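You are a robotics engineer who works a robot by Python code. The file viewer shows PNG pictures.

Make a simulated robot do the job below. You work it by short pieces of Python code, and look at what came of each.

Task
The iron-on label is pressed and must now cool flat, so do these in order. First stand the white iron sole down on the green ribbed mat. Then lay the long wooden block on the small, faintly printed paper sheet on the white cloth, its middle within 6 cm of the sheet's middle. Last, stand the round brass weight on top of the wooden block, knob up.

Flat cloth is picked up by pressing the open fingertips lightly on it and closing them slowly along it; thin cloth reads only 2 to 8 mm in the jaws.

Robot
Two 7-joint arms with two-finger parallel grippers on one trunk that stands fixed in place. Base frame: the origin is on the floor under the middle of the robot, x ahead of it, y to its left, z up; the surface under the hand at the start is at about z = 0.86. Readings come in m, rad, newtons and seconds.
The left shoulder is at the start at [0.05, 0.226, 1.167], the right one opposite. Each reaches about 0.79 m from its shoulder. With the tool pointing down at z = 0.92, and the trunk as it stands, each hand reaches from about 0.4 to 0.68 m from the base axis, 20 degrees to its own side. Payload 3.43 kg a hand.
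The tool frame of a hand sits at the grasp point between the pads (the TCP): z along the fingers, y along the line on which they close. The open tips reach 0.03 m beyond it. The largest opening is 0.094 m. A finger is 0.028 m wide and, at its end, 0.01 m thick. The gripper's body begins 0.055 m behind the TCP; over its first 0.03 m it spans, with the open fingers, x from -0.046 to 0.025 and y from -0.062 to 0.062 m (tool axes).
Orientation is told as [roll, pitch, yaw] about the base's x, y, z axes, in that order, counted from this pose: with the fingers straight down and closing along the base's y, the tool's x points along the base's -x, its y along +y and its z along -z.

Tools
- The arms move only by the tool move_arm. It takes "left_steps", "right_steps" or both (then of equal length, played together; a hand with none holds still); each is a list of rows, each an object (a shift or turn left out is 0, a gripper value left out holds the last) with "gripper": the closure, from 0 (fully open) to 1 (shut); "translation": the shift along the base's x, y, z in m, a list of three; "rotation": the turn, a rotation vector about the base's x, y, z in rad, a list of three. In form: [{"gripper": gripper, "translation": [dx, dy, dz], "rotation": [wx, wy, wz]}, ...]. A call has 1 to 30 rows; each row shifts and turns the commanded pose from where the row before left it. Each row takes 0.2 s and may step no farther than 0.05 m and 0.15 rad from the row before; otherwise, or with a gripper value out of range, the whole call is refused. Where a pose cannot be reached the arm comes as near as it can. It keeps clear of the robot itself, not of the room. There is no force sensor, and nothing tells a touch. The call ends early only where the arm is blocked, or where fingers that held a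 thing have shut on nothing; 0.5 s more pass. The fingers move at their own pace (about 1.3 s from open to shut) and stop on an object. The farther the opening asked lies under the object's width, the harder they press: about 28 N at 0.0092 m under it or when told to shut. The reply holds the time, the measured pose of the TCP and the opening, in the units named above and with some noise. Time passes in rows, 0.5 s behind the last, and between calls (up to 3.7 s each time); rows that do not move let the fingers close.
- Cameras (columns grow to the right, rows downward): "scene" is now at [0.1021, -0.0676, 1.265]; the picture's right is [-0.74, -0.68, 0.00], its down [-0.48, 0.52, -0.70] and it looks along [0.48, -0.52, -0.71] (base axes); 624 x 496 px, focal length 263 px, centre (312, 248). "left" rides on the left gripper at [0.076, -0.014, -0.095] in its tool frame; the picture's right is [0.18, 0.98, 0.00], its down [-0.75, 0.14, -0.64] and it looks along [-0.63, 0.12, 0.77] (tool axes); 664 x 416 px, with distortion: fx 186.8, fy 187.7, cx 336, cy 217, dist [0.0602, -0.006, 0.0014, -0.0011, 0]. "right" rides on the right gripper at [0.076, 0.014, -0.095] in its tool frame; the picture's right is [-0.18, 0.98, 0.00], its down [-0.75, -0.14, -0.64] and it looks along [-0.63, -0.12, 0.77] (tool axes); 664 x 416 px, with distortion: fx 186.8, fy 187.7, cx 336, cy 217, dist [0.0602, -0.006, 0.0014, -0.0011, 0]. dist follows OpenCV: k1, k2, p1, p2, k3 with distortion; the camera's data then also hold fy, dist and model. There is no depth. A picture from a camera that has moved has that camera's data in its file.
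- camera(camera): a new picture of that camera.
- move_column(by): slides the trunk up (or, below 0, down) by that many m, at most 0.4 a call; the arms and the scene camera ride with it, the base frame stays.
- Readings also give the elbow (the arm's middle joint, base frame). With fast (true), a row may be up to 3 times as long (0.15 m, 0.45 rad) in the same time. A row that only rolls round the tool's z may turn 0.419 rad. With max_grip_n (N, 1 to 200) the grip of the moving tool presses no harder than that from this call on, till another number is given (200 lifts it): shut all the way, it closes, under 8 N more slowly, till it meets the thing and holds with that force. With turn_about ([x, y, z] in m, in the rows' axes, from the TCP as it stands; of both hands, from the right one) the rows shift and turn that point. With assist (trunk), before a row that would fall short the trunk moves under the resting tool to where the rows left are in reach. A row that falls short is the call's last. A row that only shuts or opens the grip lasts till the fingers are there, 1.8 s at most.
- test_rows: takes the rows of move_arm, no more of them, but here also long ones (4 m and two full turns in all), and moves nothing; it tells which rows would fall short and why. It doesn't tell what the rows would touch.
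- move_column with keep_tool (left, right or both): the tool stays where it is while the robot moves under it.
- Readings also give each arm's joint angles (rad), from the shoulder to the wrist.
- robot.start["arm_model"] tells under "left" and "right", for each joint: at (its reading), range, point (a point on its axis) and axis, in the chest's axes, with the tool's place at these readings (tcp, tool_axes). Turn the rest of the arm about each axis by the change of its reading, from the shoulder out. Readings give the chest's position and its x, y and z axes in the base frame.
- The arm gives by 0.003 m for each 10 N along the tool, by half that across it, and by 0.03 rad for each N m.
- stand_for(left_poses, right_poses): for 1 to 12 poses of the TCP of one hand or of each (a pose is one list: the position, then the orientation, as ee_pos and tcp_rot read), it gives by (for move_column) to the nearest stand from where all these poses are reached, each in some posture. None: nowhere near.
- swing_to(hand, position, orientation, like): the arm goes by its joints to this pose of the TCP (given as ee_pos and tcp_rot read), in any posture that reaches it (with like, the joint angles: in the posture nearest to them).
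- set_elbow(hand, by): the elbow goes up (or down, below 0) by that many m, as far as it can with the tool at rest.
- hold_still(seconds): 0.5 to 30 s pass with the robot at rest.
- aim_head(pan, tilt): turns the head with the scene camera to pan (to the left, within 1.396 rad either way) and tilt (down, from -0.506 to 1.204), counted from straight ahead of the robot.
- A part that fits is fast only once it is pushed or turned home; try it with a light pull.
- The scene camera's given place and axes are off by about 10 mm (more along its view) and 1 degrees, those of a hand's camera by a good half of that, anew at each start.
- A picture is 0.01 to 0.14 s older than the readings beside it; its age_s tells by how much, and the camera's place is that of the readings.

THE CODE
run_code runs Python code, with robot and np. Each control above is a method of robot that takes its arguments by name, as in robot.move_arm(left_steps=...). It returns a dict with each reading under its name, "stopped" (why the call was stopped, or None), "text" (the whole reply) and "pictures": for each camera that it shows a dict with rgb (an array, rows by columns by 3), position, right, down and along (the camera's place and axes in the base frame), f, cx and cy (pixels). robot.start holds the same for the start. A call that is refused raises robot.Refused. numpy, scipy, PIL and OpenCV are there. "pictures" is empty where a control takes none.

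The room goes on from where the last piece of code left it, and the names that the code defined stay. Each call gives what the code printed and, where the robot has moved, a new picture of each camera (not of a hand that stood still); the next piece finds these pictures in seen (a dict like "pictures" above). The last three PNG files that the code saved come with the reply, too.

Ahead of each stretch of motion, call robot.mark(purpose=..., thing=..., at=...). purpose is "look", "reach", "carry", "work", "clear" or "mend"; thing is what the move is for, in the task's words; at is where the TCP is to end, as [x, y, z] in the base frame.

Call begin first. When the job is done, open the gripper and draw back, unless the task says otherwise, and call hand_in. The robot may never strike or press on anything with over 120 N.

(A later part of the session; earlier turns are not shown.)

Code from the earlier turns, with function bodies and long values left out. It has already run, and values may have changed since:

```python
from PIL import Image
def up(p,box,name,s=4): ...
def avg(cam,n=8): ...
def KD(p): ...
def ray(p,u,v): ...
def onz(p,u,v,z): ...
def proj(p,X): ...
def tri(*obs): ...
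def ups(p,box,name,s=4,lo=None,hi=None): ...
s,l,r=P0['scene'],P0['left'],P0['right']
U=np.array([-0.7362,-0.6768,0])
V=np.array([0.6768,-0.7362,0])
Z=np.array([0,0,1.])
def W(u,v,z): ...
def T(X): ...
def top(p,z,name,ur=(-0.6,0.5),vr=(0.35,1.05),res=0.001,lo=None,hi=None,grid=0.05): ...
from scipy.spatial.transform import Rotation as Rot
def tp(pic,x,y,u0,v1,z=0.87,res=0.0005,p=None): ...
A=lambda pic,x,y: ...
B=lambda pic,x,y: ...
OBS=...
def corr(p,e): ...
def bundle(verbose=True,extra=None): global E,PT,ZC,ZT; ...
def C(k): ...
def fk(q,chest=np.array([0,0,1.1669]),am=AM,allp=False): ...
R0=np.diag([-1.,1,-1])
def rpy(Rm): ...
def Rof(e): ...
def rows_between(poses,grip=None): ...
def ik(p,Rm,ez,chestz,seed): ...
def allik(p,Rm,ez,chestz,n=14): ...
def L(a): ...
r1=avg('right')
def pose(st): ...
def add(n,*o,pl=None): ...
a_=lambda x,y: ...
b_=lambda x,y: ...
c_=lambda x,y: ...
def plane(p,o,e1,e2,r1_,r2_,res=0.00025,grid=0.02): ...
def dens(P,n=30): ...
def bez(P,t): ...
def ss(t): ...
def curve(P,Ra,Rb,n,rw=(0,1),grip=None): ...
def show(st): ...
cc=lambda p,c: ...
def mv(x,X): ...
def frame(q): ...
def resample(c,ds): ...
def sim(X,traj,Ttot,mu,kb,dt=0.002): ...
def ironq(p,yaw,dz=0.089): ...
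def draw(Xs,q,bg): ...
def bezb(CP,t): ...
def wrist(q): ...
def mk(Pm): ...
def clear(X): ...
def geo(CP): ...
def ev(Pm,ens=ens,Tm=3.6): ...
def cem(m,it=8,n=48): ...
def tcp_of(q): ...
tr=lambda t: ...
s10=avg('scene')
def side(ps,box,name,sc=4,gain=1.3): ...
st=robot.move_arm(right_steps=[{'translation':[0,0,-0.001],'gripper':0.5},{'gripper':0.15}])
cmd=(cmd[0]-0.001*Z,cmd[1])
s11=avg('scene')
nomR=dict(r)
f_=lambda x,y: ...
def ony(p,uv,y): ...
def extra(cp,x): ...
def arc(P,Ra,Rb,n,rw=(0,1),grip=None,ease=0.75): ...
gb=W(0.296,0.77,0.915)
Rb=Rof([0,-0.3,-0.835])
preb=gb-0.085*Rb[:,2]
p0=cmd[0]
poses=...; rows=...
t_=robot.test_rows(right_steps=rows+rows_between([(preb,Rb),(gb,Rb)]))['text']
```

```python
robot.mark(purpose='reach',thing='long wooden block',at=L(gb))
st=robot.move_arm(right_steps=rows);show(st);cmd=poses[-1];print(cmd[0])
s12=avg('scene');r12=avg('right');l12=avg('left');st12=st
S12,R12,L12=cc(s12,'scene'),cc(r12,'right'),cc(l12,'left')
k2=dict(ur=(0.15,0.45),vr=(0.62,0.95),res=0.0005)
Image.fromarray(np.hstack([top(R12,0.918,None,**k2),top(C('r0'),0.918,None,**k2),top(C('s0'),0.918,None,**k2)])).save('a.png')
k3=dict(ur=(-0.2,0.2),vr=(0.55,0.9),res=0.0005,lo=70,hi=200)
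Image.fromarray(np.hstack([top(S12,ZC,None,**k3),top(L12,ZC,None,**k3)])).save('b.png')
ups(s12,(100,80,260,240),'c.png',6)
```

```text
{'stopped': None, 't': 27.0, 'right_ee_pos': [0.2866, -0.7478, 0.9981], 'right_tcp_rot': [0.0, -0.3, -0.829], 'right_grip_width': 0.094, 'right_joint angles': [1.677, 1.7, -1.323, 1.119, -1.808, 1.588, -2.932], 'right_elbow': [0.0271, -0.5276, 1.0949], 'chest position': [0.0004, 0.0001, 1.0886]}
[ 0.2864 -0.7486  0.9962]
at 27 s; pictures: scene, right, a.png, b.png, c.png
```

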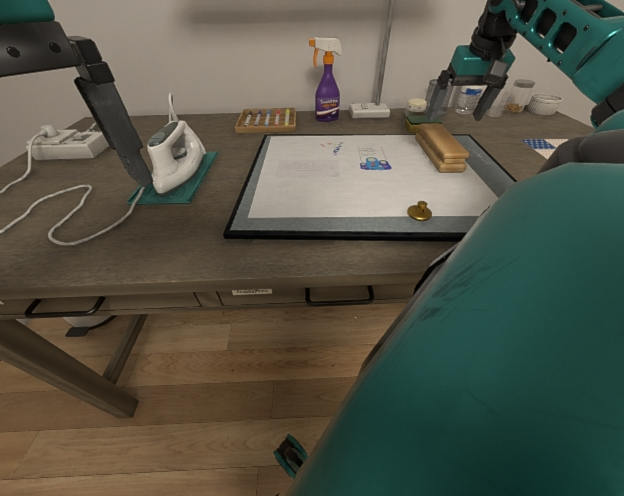

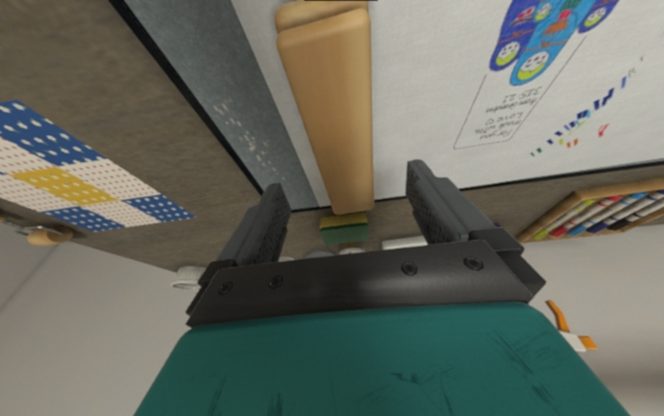

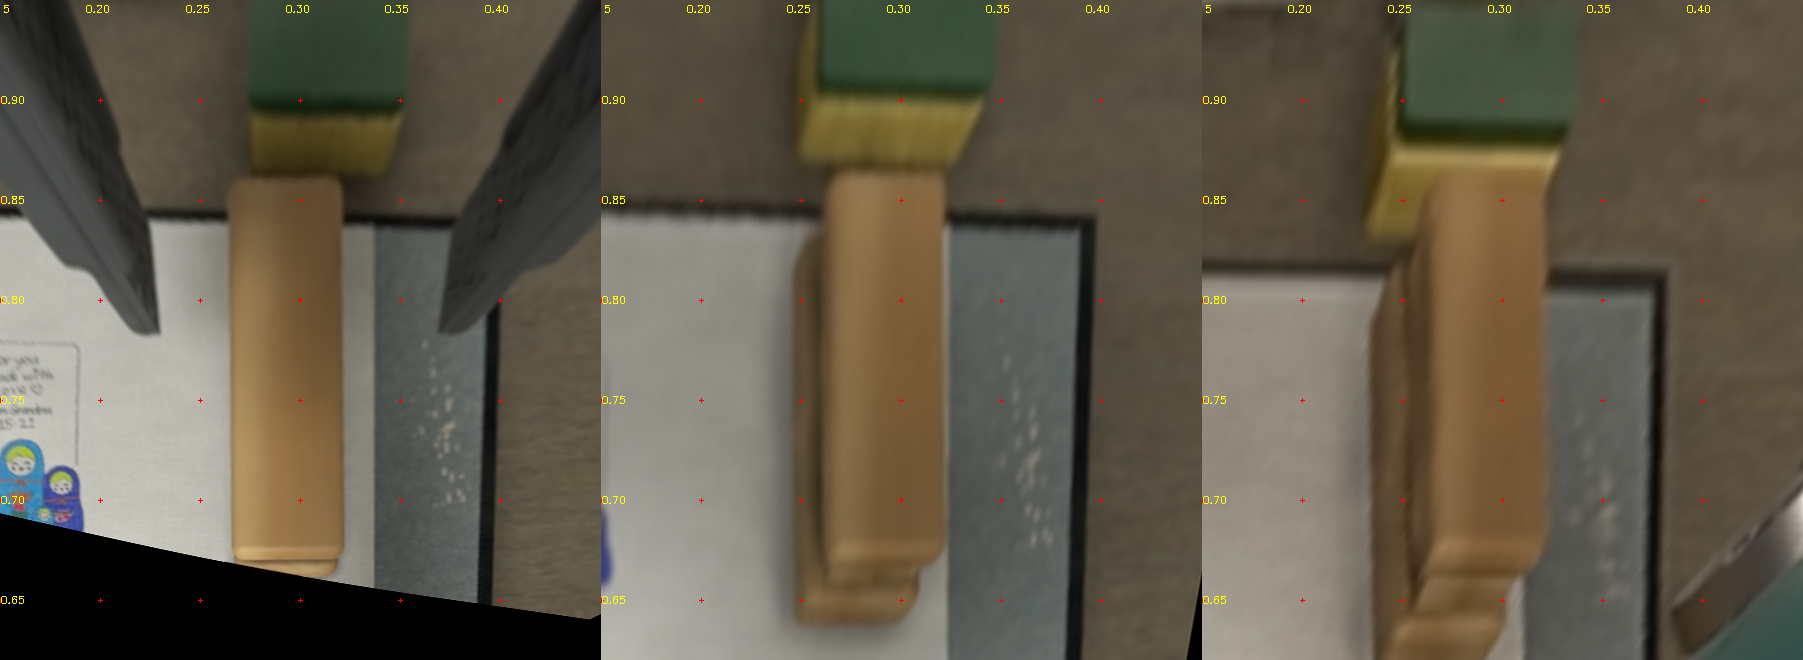

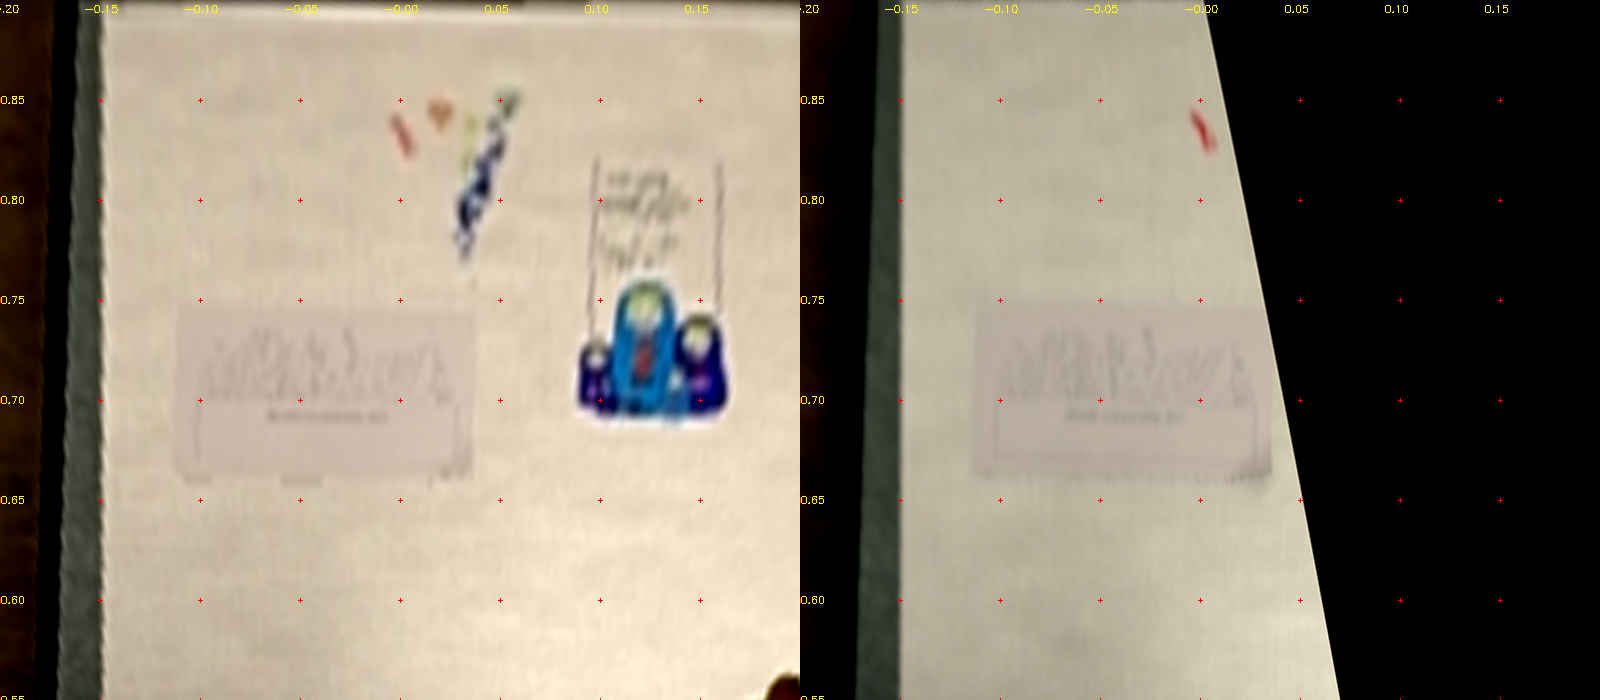

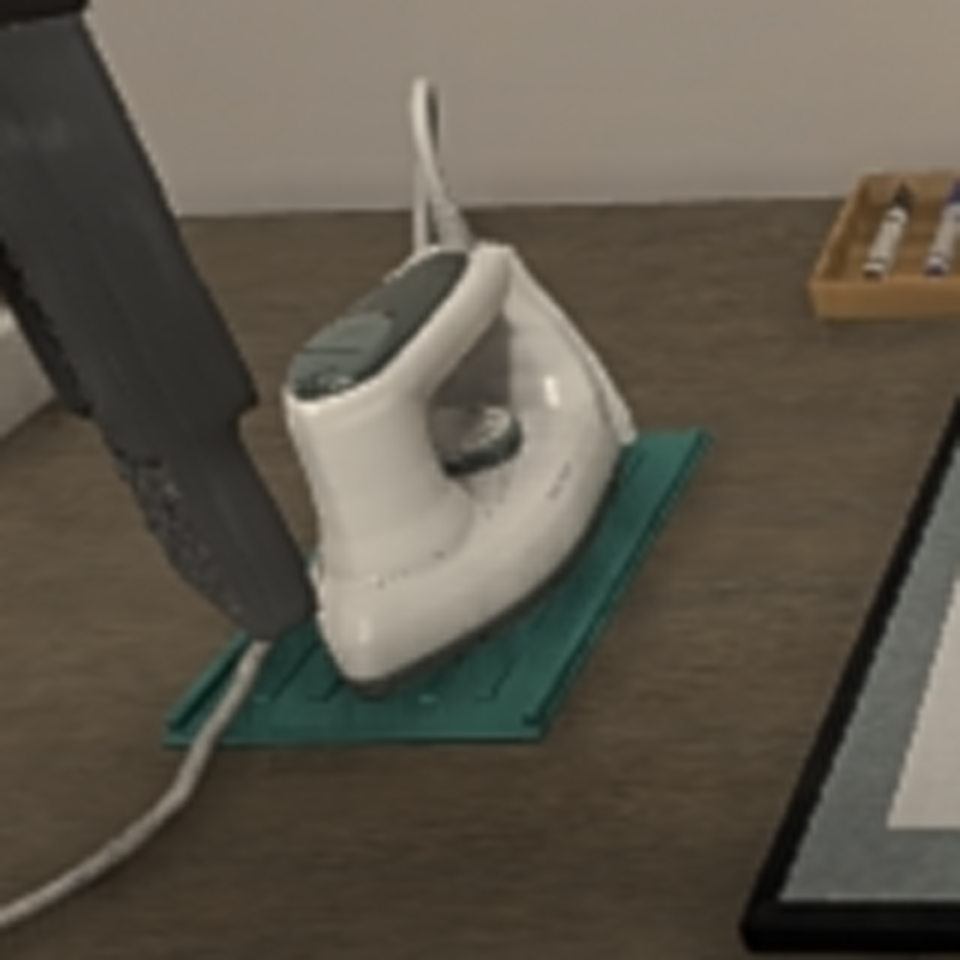

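```python
gb=W(0.2935,0.767,0.914);Rb2=Rof([0,-0.3,-0.826])
rows,poses=arc([cmd[0],gb-0.04*Rb2[:,2],gb],cmd[1],Rb2,5)
pb=W(-0.038,0.7045,0.914);Rpb=Rof([0,-0.3,-0.827-np.pi/2])
rows2,poses2=arc([gb,gb+0.07*Z,gb+0.08*Z-0.03*U,pb+0.08*Z+0.05*U,pb+0.06*Z,pb+0.02*Z],Rb2,Rpb,19,rw=(0.15,0.95))
t_=robot.test_rows(right_steps=rows+rows2+[{'translation':[0,0,-0.02]}])['text'];print(t_)
assert 'every row' in t_
robot.mark(purpose='reach',thing='long wooden block',at=L(gb))
st=robot.move_arm(right_steps=rows+[{'gripper':1.0}]);show(st);cmd=poses[-1];print(cmd[0]);stb=st
r13=avg('right',4)
```

```text
len 0.085 max step 0.0232 0.0023
len 0.395 max step 0.0285 0.1343
every row is in reach
{'stopped': None, 't': 29.7, 'right_ee_pos': [0.303, -0.7623, 0.9145], 'right_tcp_rot': [-0.001, -0.298, -0.824], 'right_grip_width': 0.0624, 'right_joint angles': [1.536, 1.665, -1.511, 1.026, -1.637, 1.3, -2.95], 'right_elbow': [0.0389, -0.5305, 1.0933], 'chest position': [0.0004, 0.0001, 1.0886]}
[ 0.303  -0.7633  0.914 ]
at 30 s; pictures: scene, right
```

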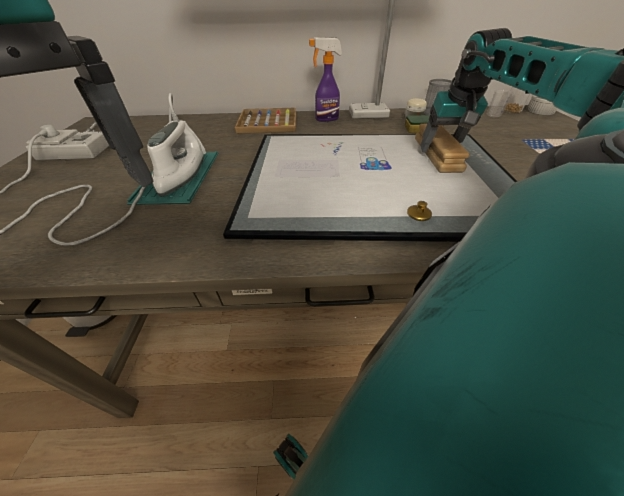

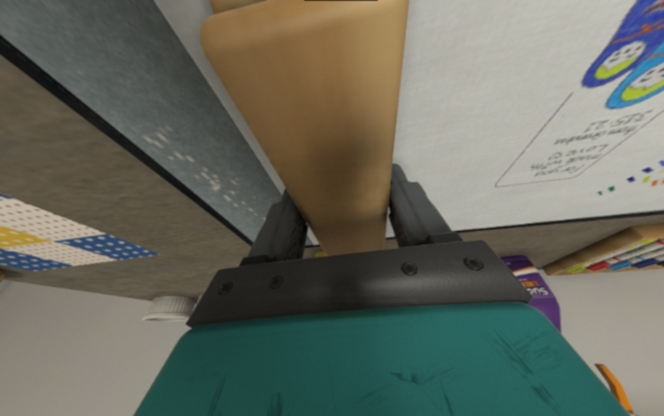

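```python
robot.mark(purpose='carry',thing='long wooden block',at=L(pb))
st=robot.move_arm(right_steps=rows2);show(st);cmd=poses2[-1];print(cmd[0])
s14=avg('scene');r14=avg('right');l14=avg('left');S14,R14,L14=cc(s14,'scene'),cc(r14,'right'),cc(l14,'left')
side((r13,r14),(150,0,470,270),'b.png',2,1.0)
ups(s14,(230,80,450,240),'a.png',6)
```

```text
{'stopped': 'stopped in row 8 (right hand): the held thing left the tool; the commanded pose is now the measured one', 't': 31.7, 'right_ee_pos': [0.3668, -0.6751, 0.9823], 'right_tcp_rot': [-0.001, -0.304, -1.256], 'right_grip_width': 0.0093, 'right_joint angles': [1.574, 1.539, -1.321, 1.292, -1.899, 1.648, -2.182], 'right_elbow': [0.0796, -0.5312, 1.0927], 'chest position': [0.0002, 0.0, 1.0886]}
[ 0.5048 -0.4929  0.934 ]
at 32 s; pictures: scene, right, b.png, a.png
```

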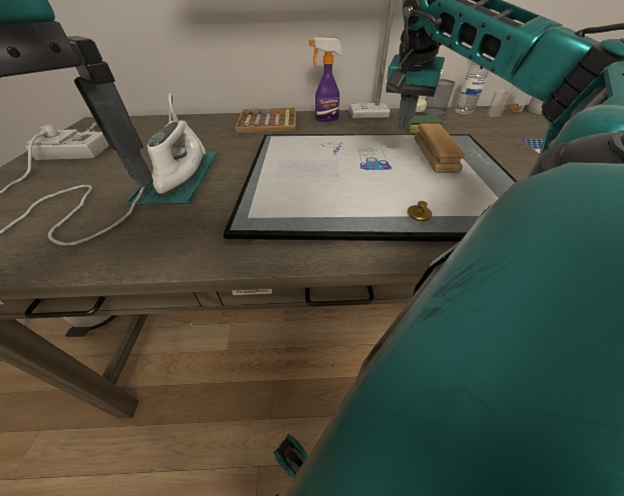

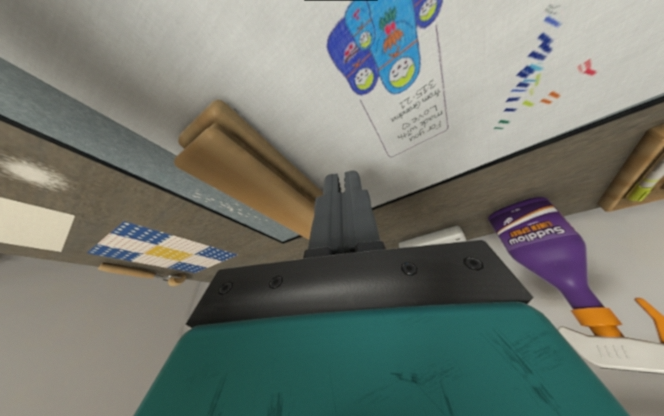

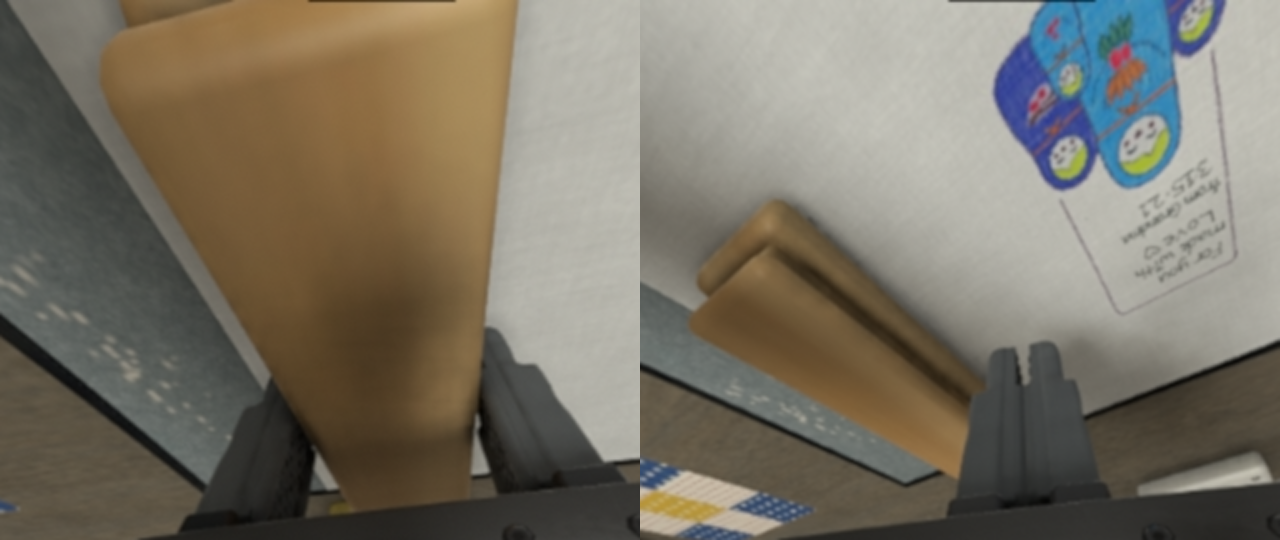

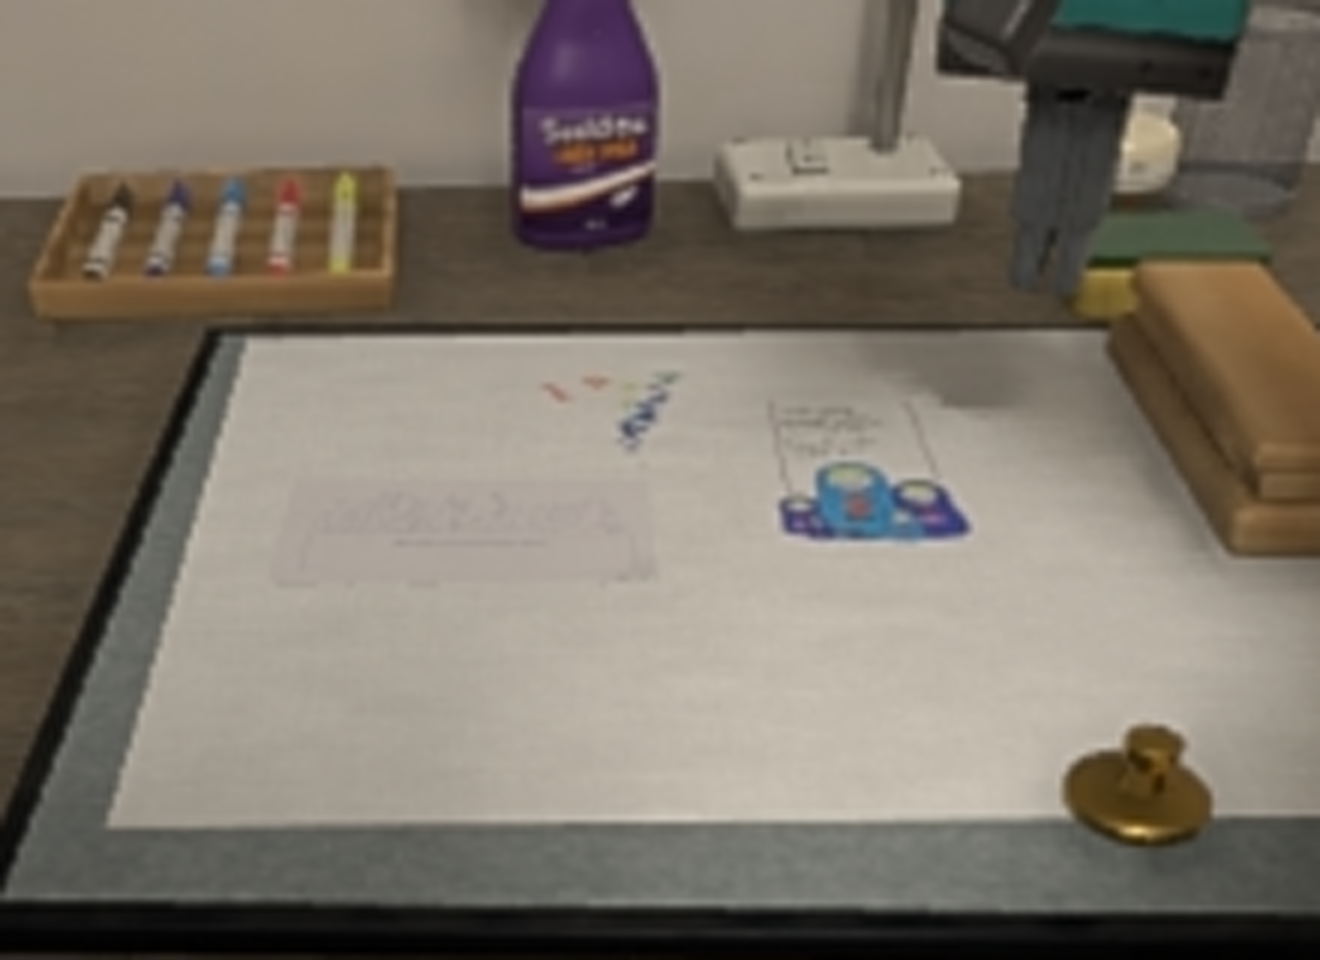

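```python
st14=st
ups(r14,(160,80,400,270),'a.png',6,0,200)
side((s12,s14),(400,110,480,185),'b.png',11,1.4)
side((r12,),(255,0,395,100),'c.png',9,1.2)
```

```text
at 32 s; pictures: a.png, b.png, c.png
```

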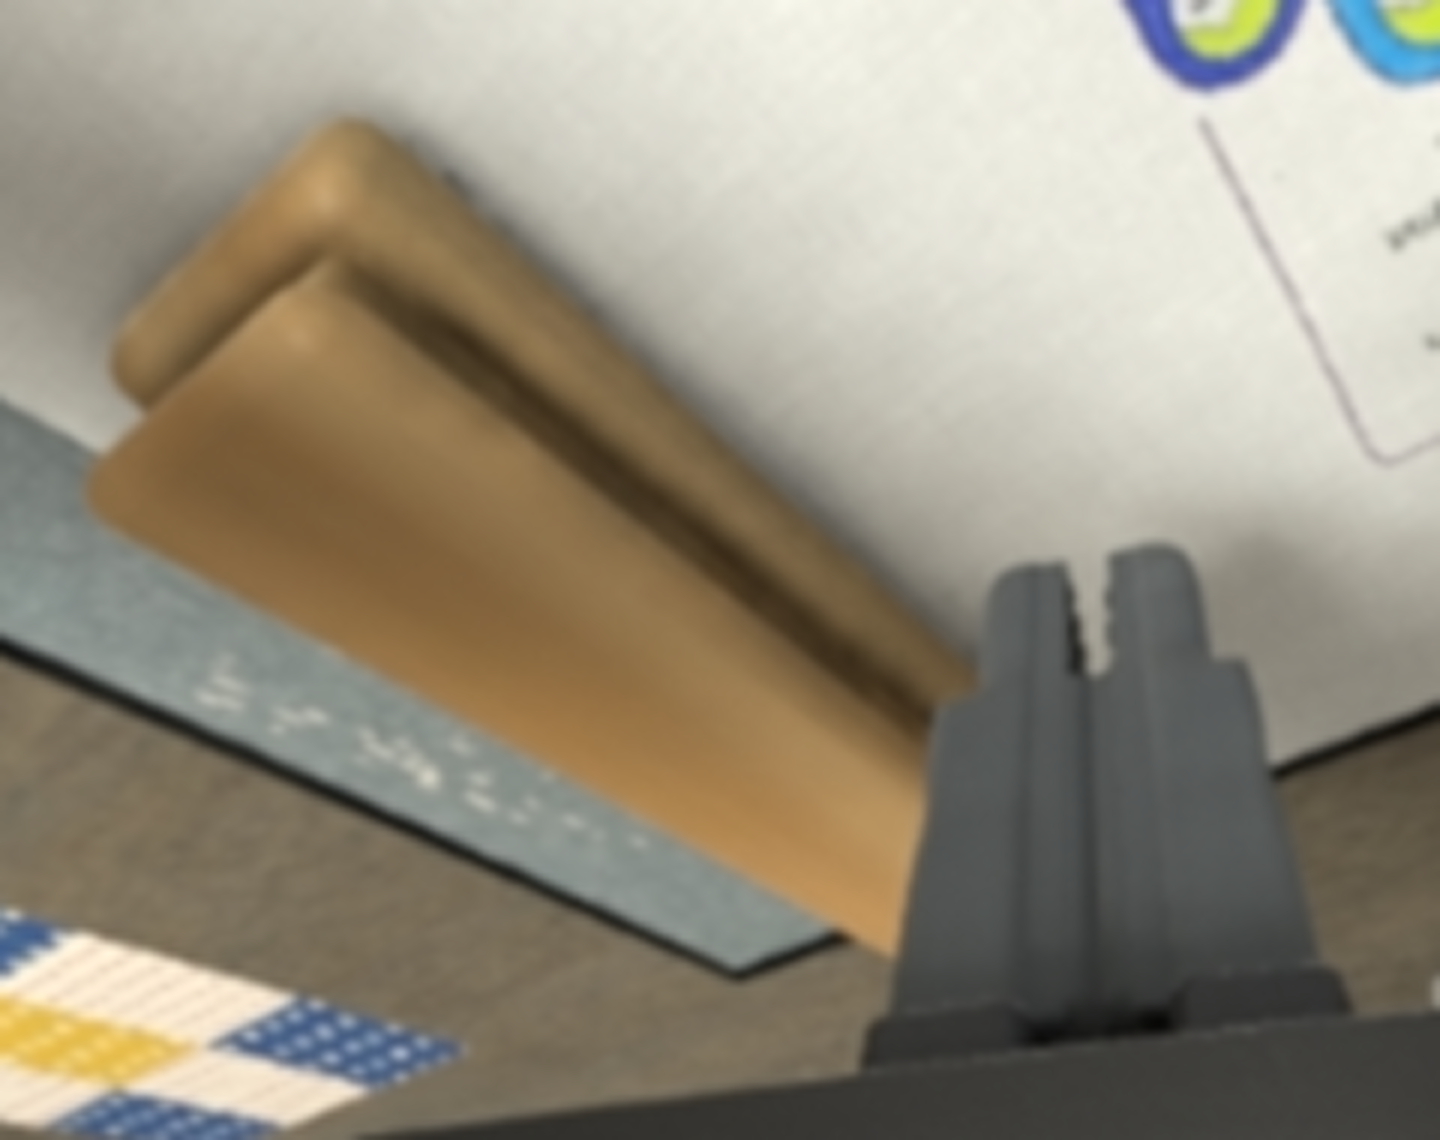

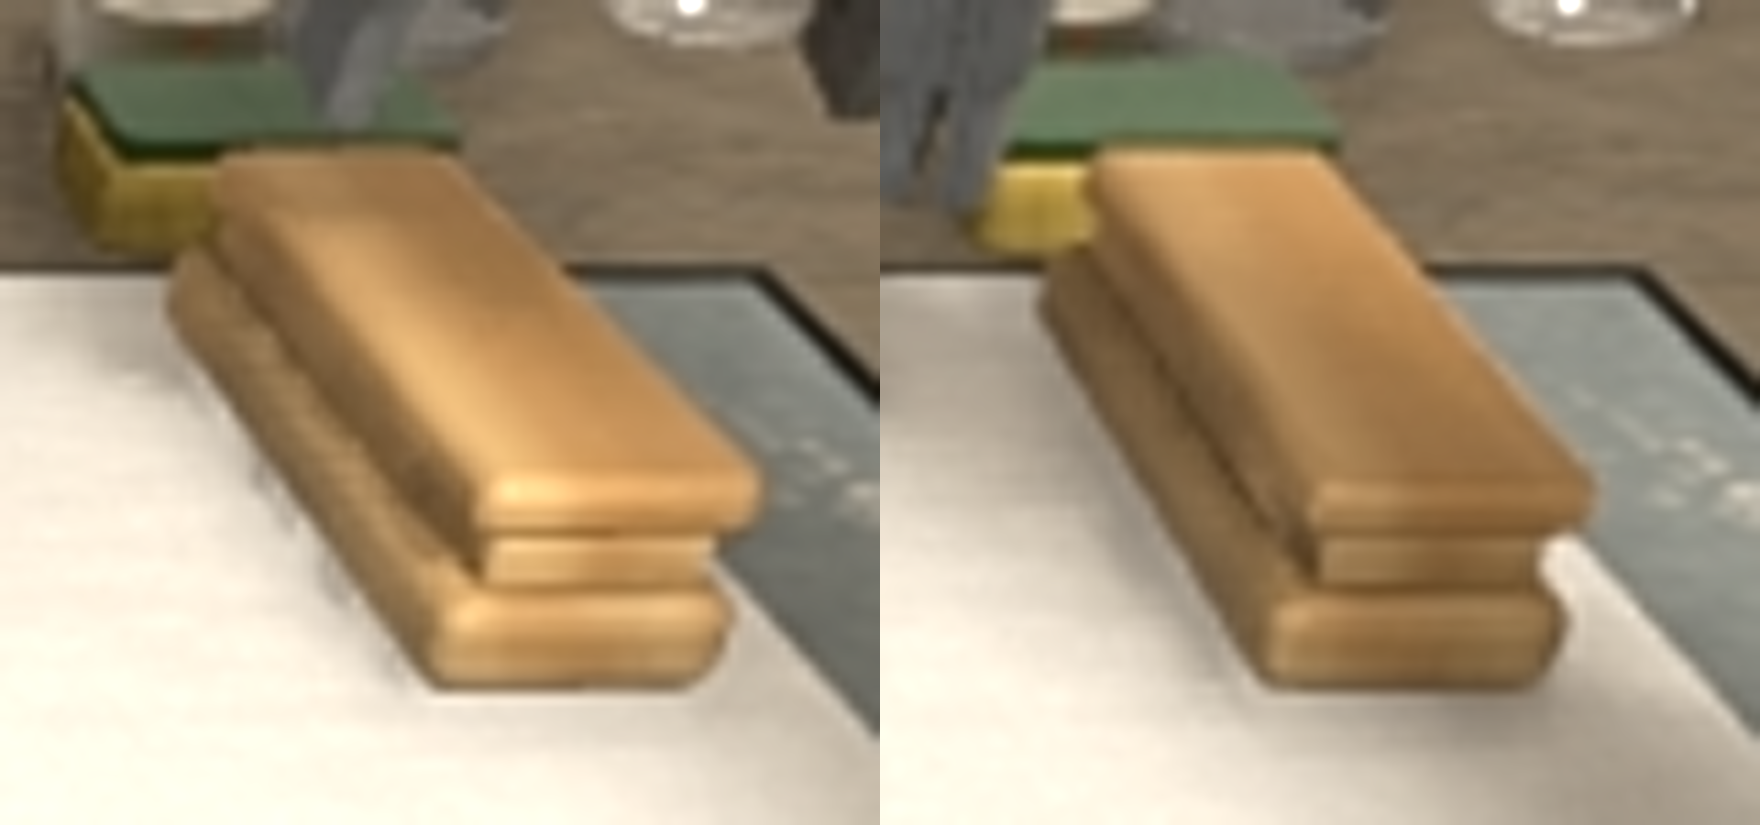

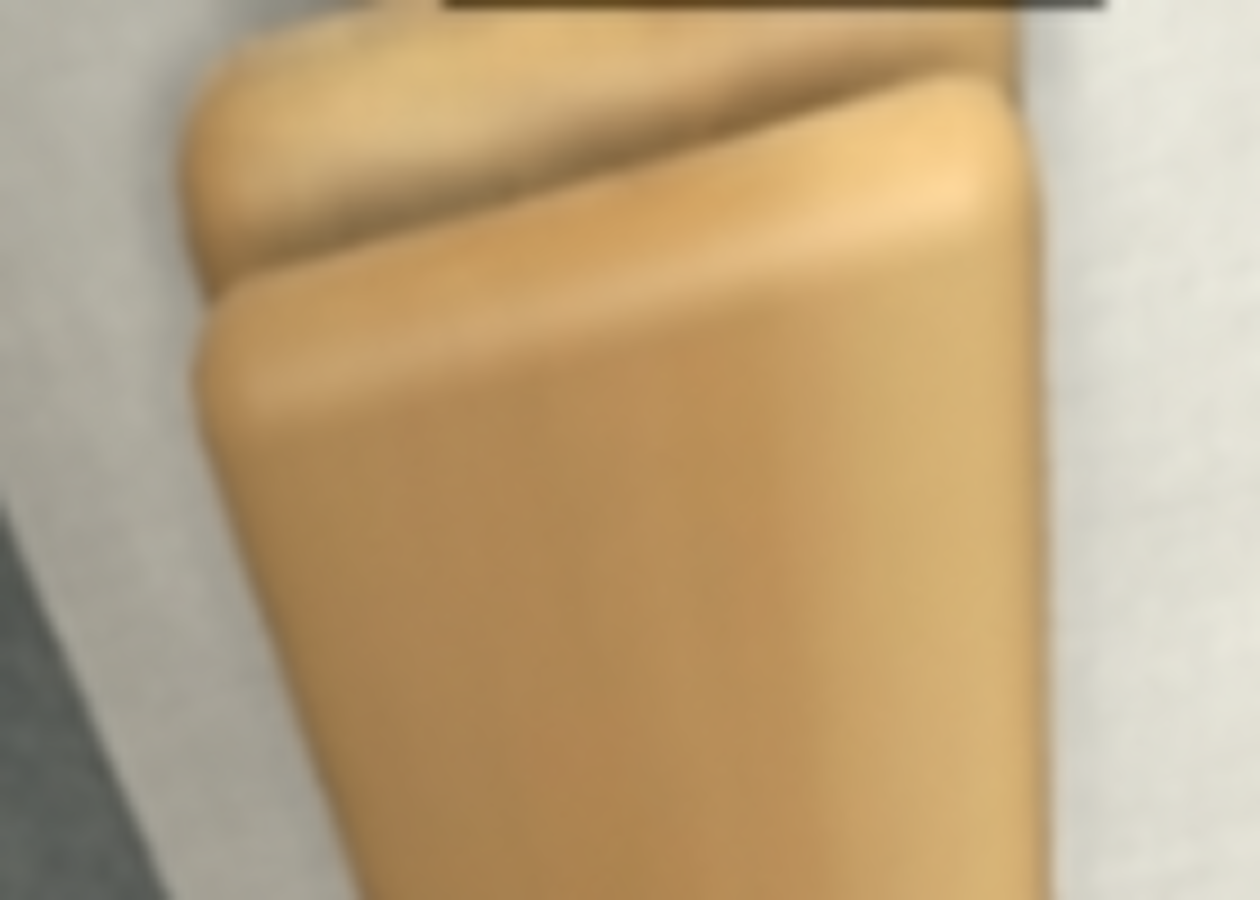

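```python
R13=cc(r13,'right')
def vplane(p,v,ur=(0.24,0.35),zr=(0.86,0.94)): return plane(p,v*V,U,Z,ur,zr,res=0.0002,grid=0.01)
Image.fromarray(np.vstack([np.hstack([vplane(S12,0.672),vplane(C('s0'),0.672),vplane(C('r0'),0.672)]),np.hstack([vplane(R12,0.672),vplane(S14,0.672),vplane(R13,0.672)])])).save('a.png')
Image.fromarray(plane(R14,0.257*U,V,Z,(0.65,0.88),(0.86,0.94),res=0.0002,grid=0.01)).save('b.png')
ups(r13,(230,130,460,280),'c.png',6,0,150)
print(T(R13['position']),T(R12['position']),T(stb['right_ee_pos']))
```

```text
[0.2835 0.6616 0.9874] [0.2861 0.6405 1.0694] [0.2929 0.7663 0.9145]
at 32 s; pictures: a.png, b.png, c.png
```

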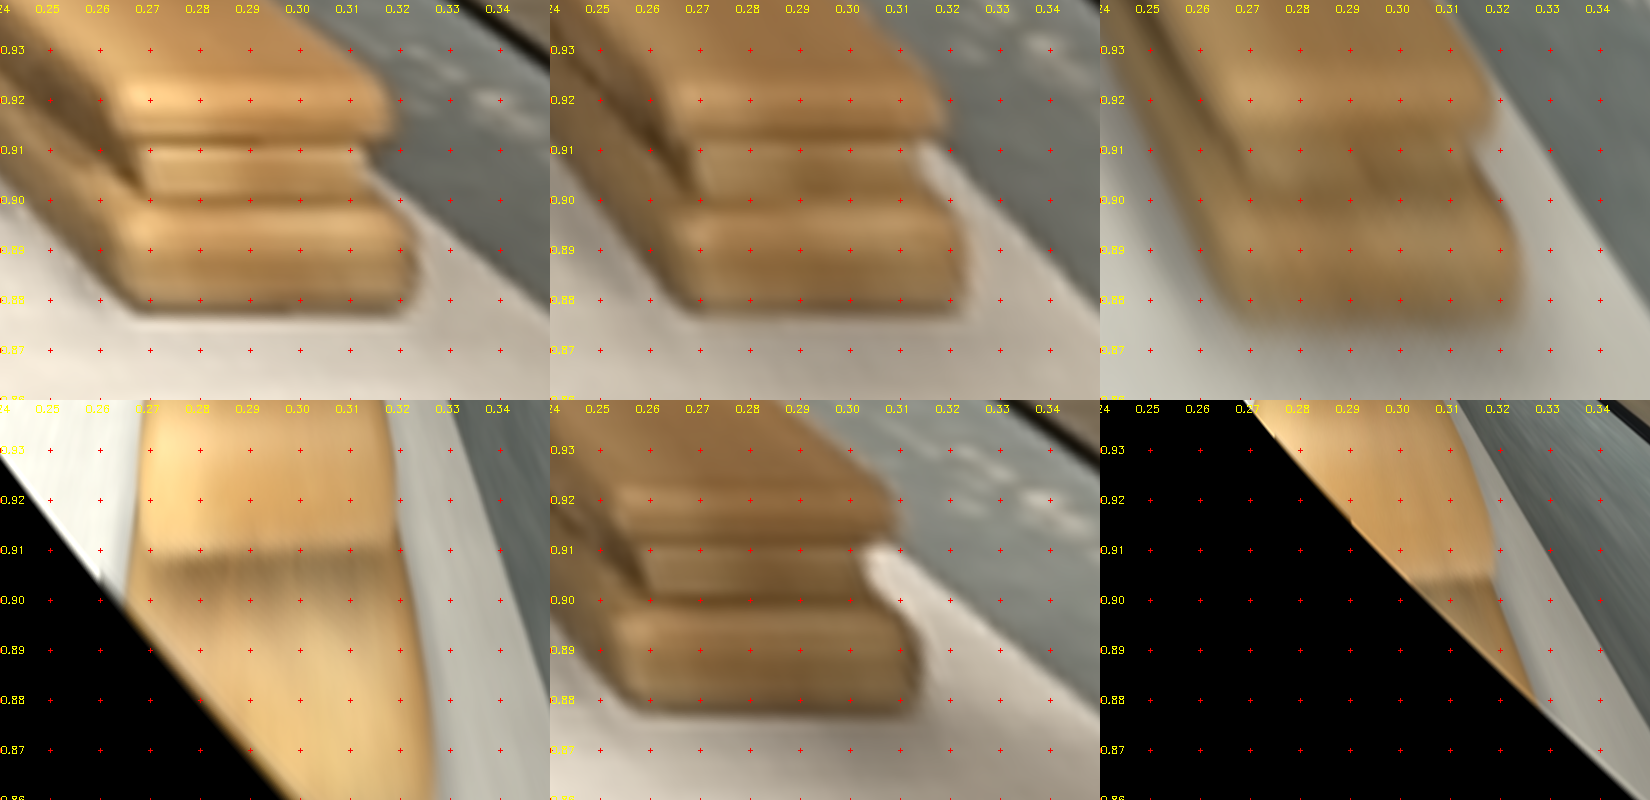

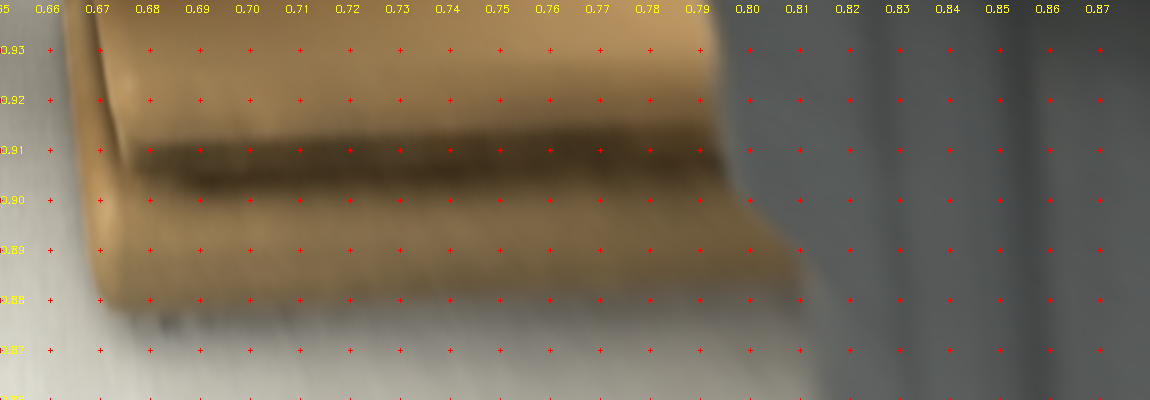

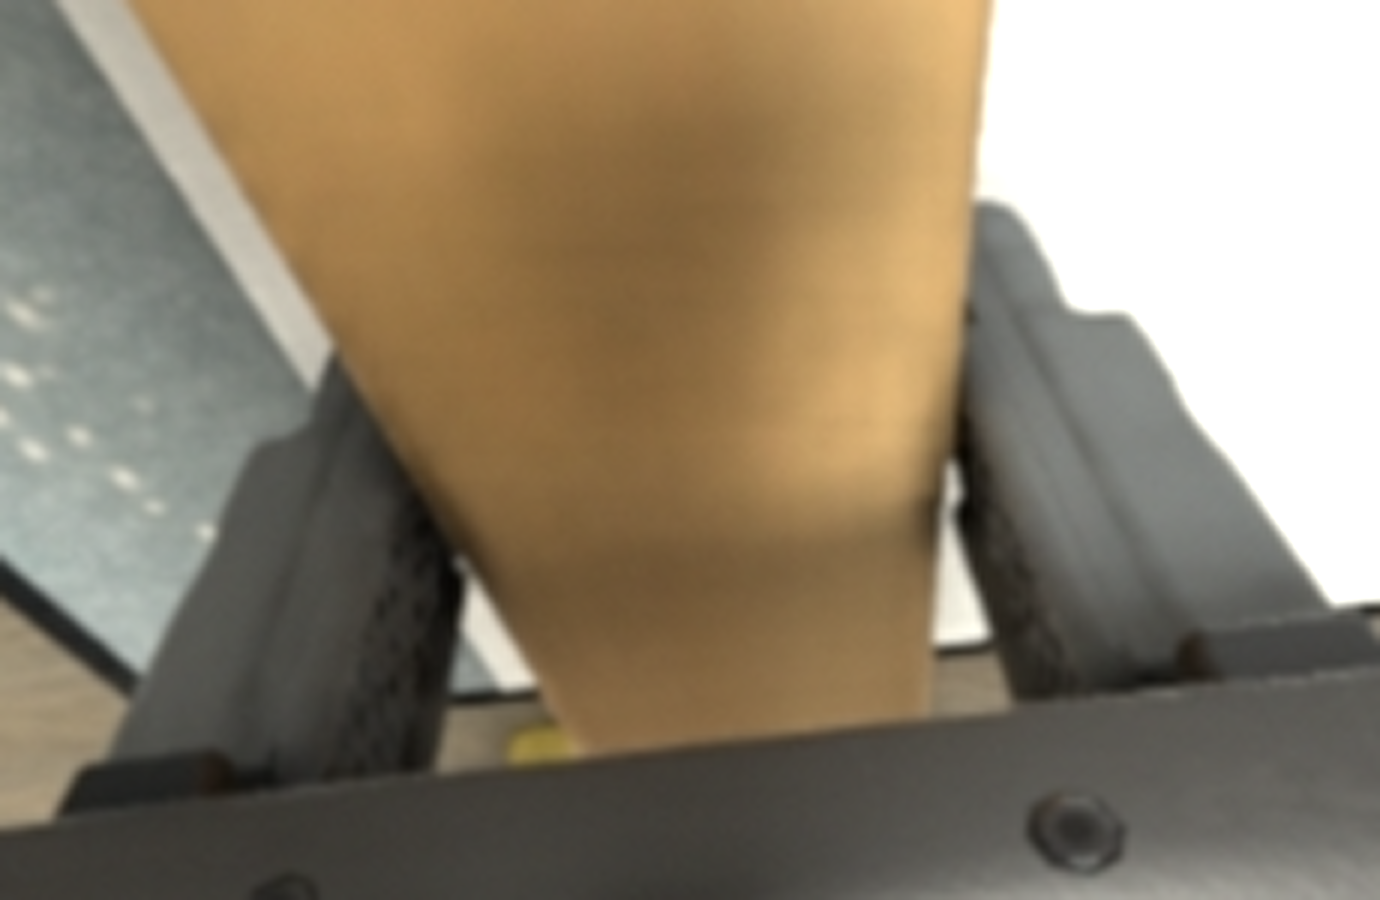

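```python
k2=dict(ur=(0.2,0.4),vr=(0.62,0.92),res=0.0004)
Image.fromarray(np.hstack([top(S12,0.921,None,**k2),top(S14,0.921,None,**k2),top(R14,0.921,None,**k2)])).save('a.png')
```

```text
at 32 s; pictures: a.png
```

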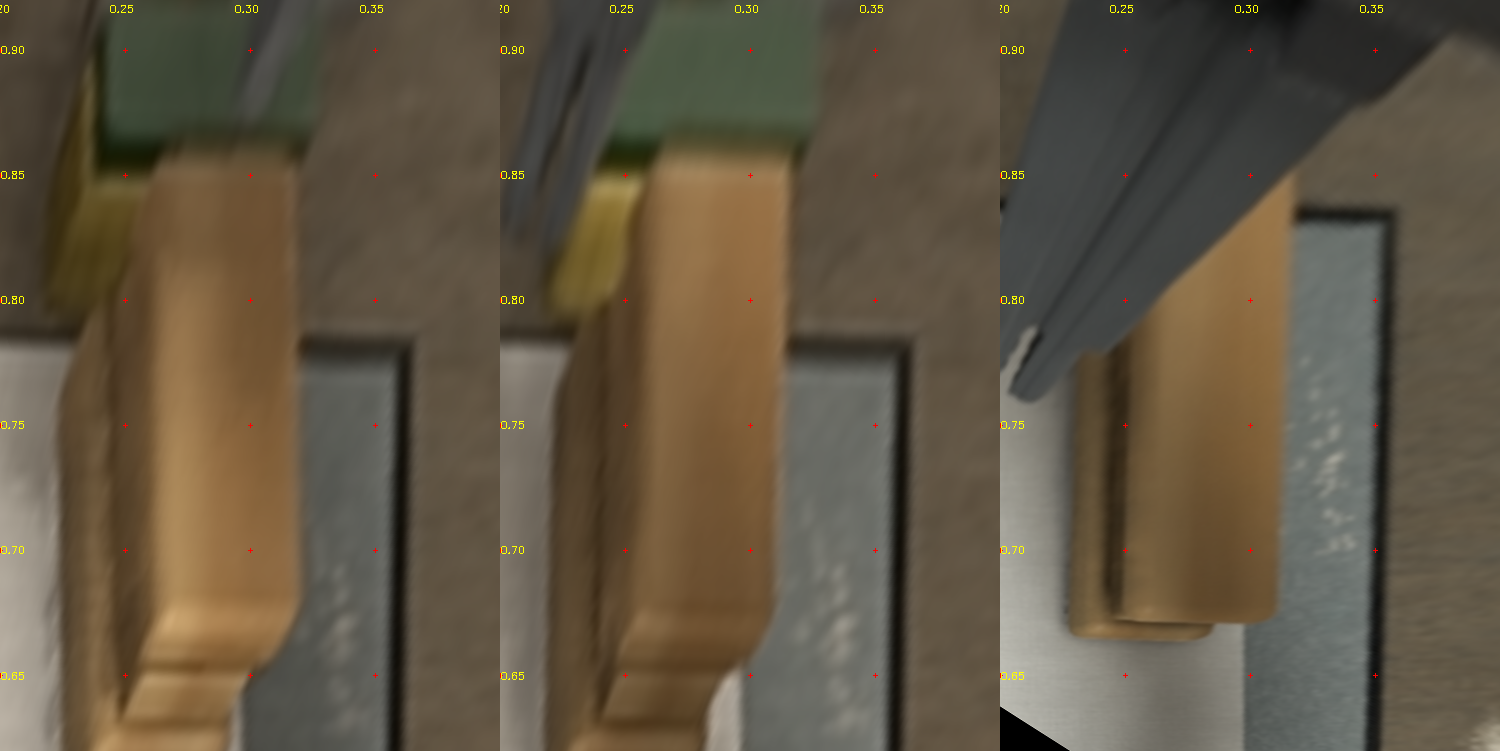

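```python
cmd=pose(st14)
gb=W(0.288,0.7655,0.930);Rb2=Rof([0,-0.15,-0.868])
rows,poses=arc([cmd[0],cmd[0]+0.06*U+0.012*Z+0.01*V,gb+0.065*Z-0.008*V,gb+0.055*Z-0.006*V,gb],cmd[1],Rb2,11,rw=(0,0.7))
rows[0]['gripper']=0.0
for p,Rm in poses: print(T(p)-T(gb))
pb=W(-0.0395,0.7045,0.930);Rpb=Rof([0,-0.15,-0.827-np.pi/2])
rows2,poses2=arc([gb,gb+0.03*Z,gb+0.04*Z-0.03*U,pb+0.04*Z+0.05*U,pb+0.03*Z,pb],Rb2,Rpb,19,rw=(0.1,0.95))
t_=robot.test_rows(right_steps=rows+rows2)['text'];print(t_)
assert 'every row' in t_
robot.mark(purpose='mend',thing='long wooden block',at=L(gb))
st=robot.move_arm(right_steps=rows);show(st);cmd=poses[-1];print(cmd[0])
r15=avg('right',4);R15=cc(r15,'right')
Image.fromarray(top(R15,0.918,None,**k2)).save('a.png');print(T(st['right_ee_pos']))
side((avg('scene',6),),(400,100,490,185),'b.png',10,1.4)
```

```text
len 0.151 max step 0.0187 0.0698
[-0.1011 -0.0203  0.0523]
[-0.0953 -0.0193  0.0534]
[-0.0849 -0.0177  0.0553]
[-0.0711 -0.0157  0.0575]
[-0.0546 -0.0134  0.0595]
[-0.0365 -0.0111  0.0604]
[-0.0181 -0.0086  0.058 ]
[-0.0046 -0.0058  0.0467]
[-0.0008 -0.0035  0.0307]
[-0.0001 -0.0018  0.0166]
[-0.     -0.0007  0.006 ]
[0. 0. 0.]
len 0.358 max step 0.0259 0.1227
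every row is in reach
{'stopped': None, 't': 34.4, 'right_ee_pos': [0.3056, -0.7573, 0.929], 'right_tcp_rot': [-0.001, -0.15, -0.868], 'right_grip_width': 0.0936, 'right_joint angles': [1.468, 1.536, -1.333, 0.824, -1.688, 1.518, -2.991], 'right_elbow': [0.0799, -0.5239, 1.0897], 'chest position': [0.0004, 0.0, 1.0886]}
[ 0.3061 -0.7585  0.93  ]
[0.2876 0.7644 0.929 ]
at 34 s; pictures: scene, right, a.png, b.png
```

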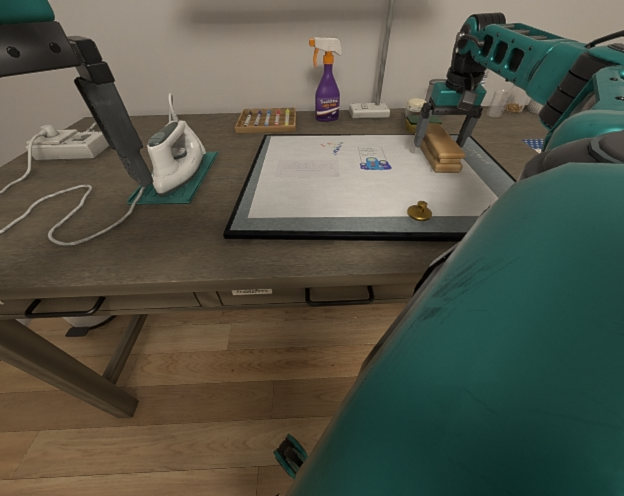

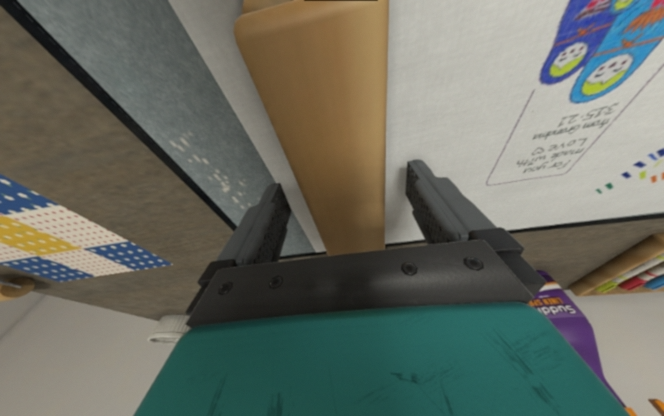

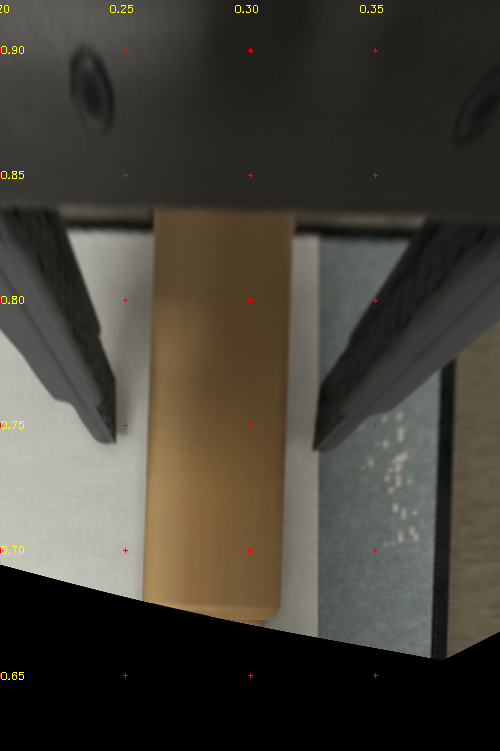

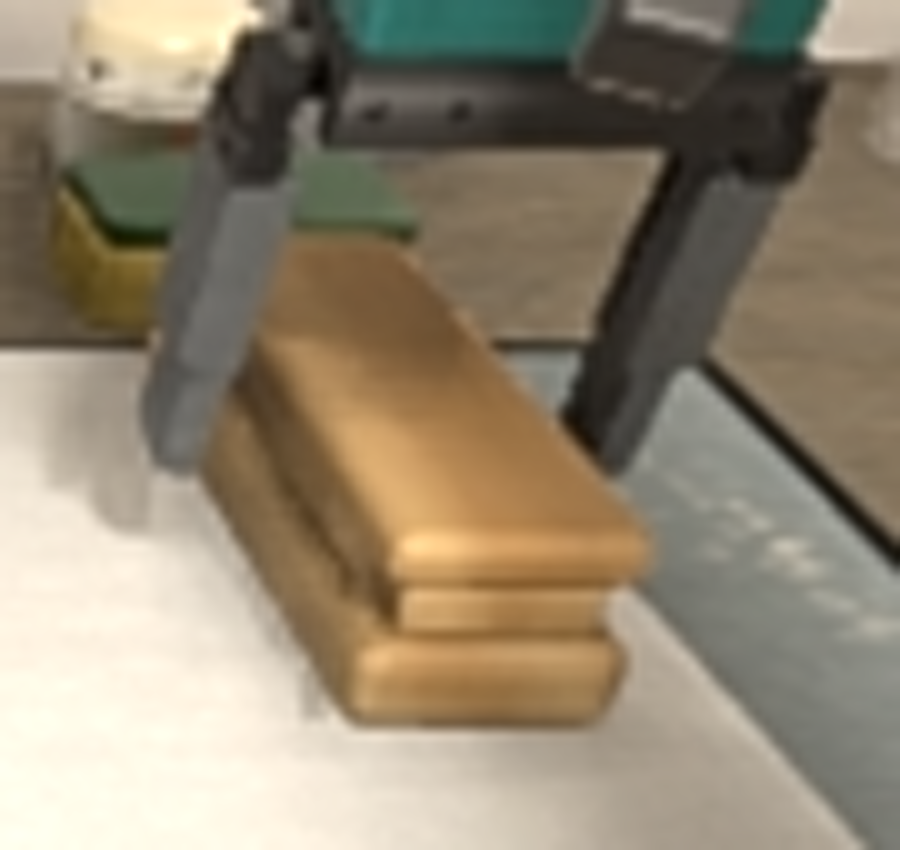

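```python
st=robot.move_arm(right_steps=[{'gripper':1.0}]);show(st);stb=st
r16=avg('right',4);s16=avg('scene',6)
side((r15,r16),(200,0,470,270),'a.png',3,1.2);side((s16,),(400,100,490,185),'b.png',10,1.4)
```

```text
{'stopped': None, 't': 35.7, 'right_ee_pos': [0.3058, -0.7573, 0.929], 'right_tcp_rot': [-0.002, -0.149, -0.865], 'right_grip_width': 0.0577, 'right_joint angles': [1.468, 1.536, -1.333, 0.824, -1.688, 1.518, -2.993], 'right_elbow': [0.0799, -0.5239, 1.0897], 'chest position': [0.0004, 0.0001, 1.0886]}
at 36 s; pictures: scene, right, a.png, b.png
```

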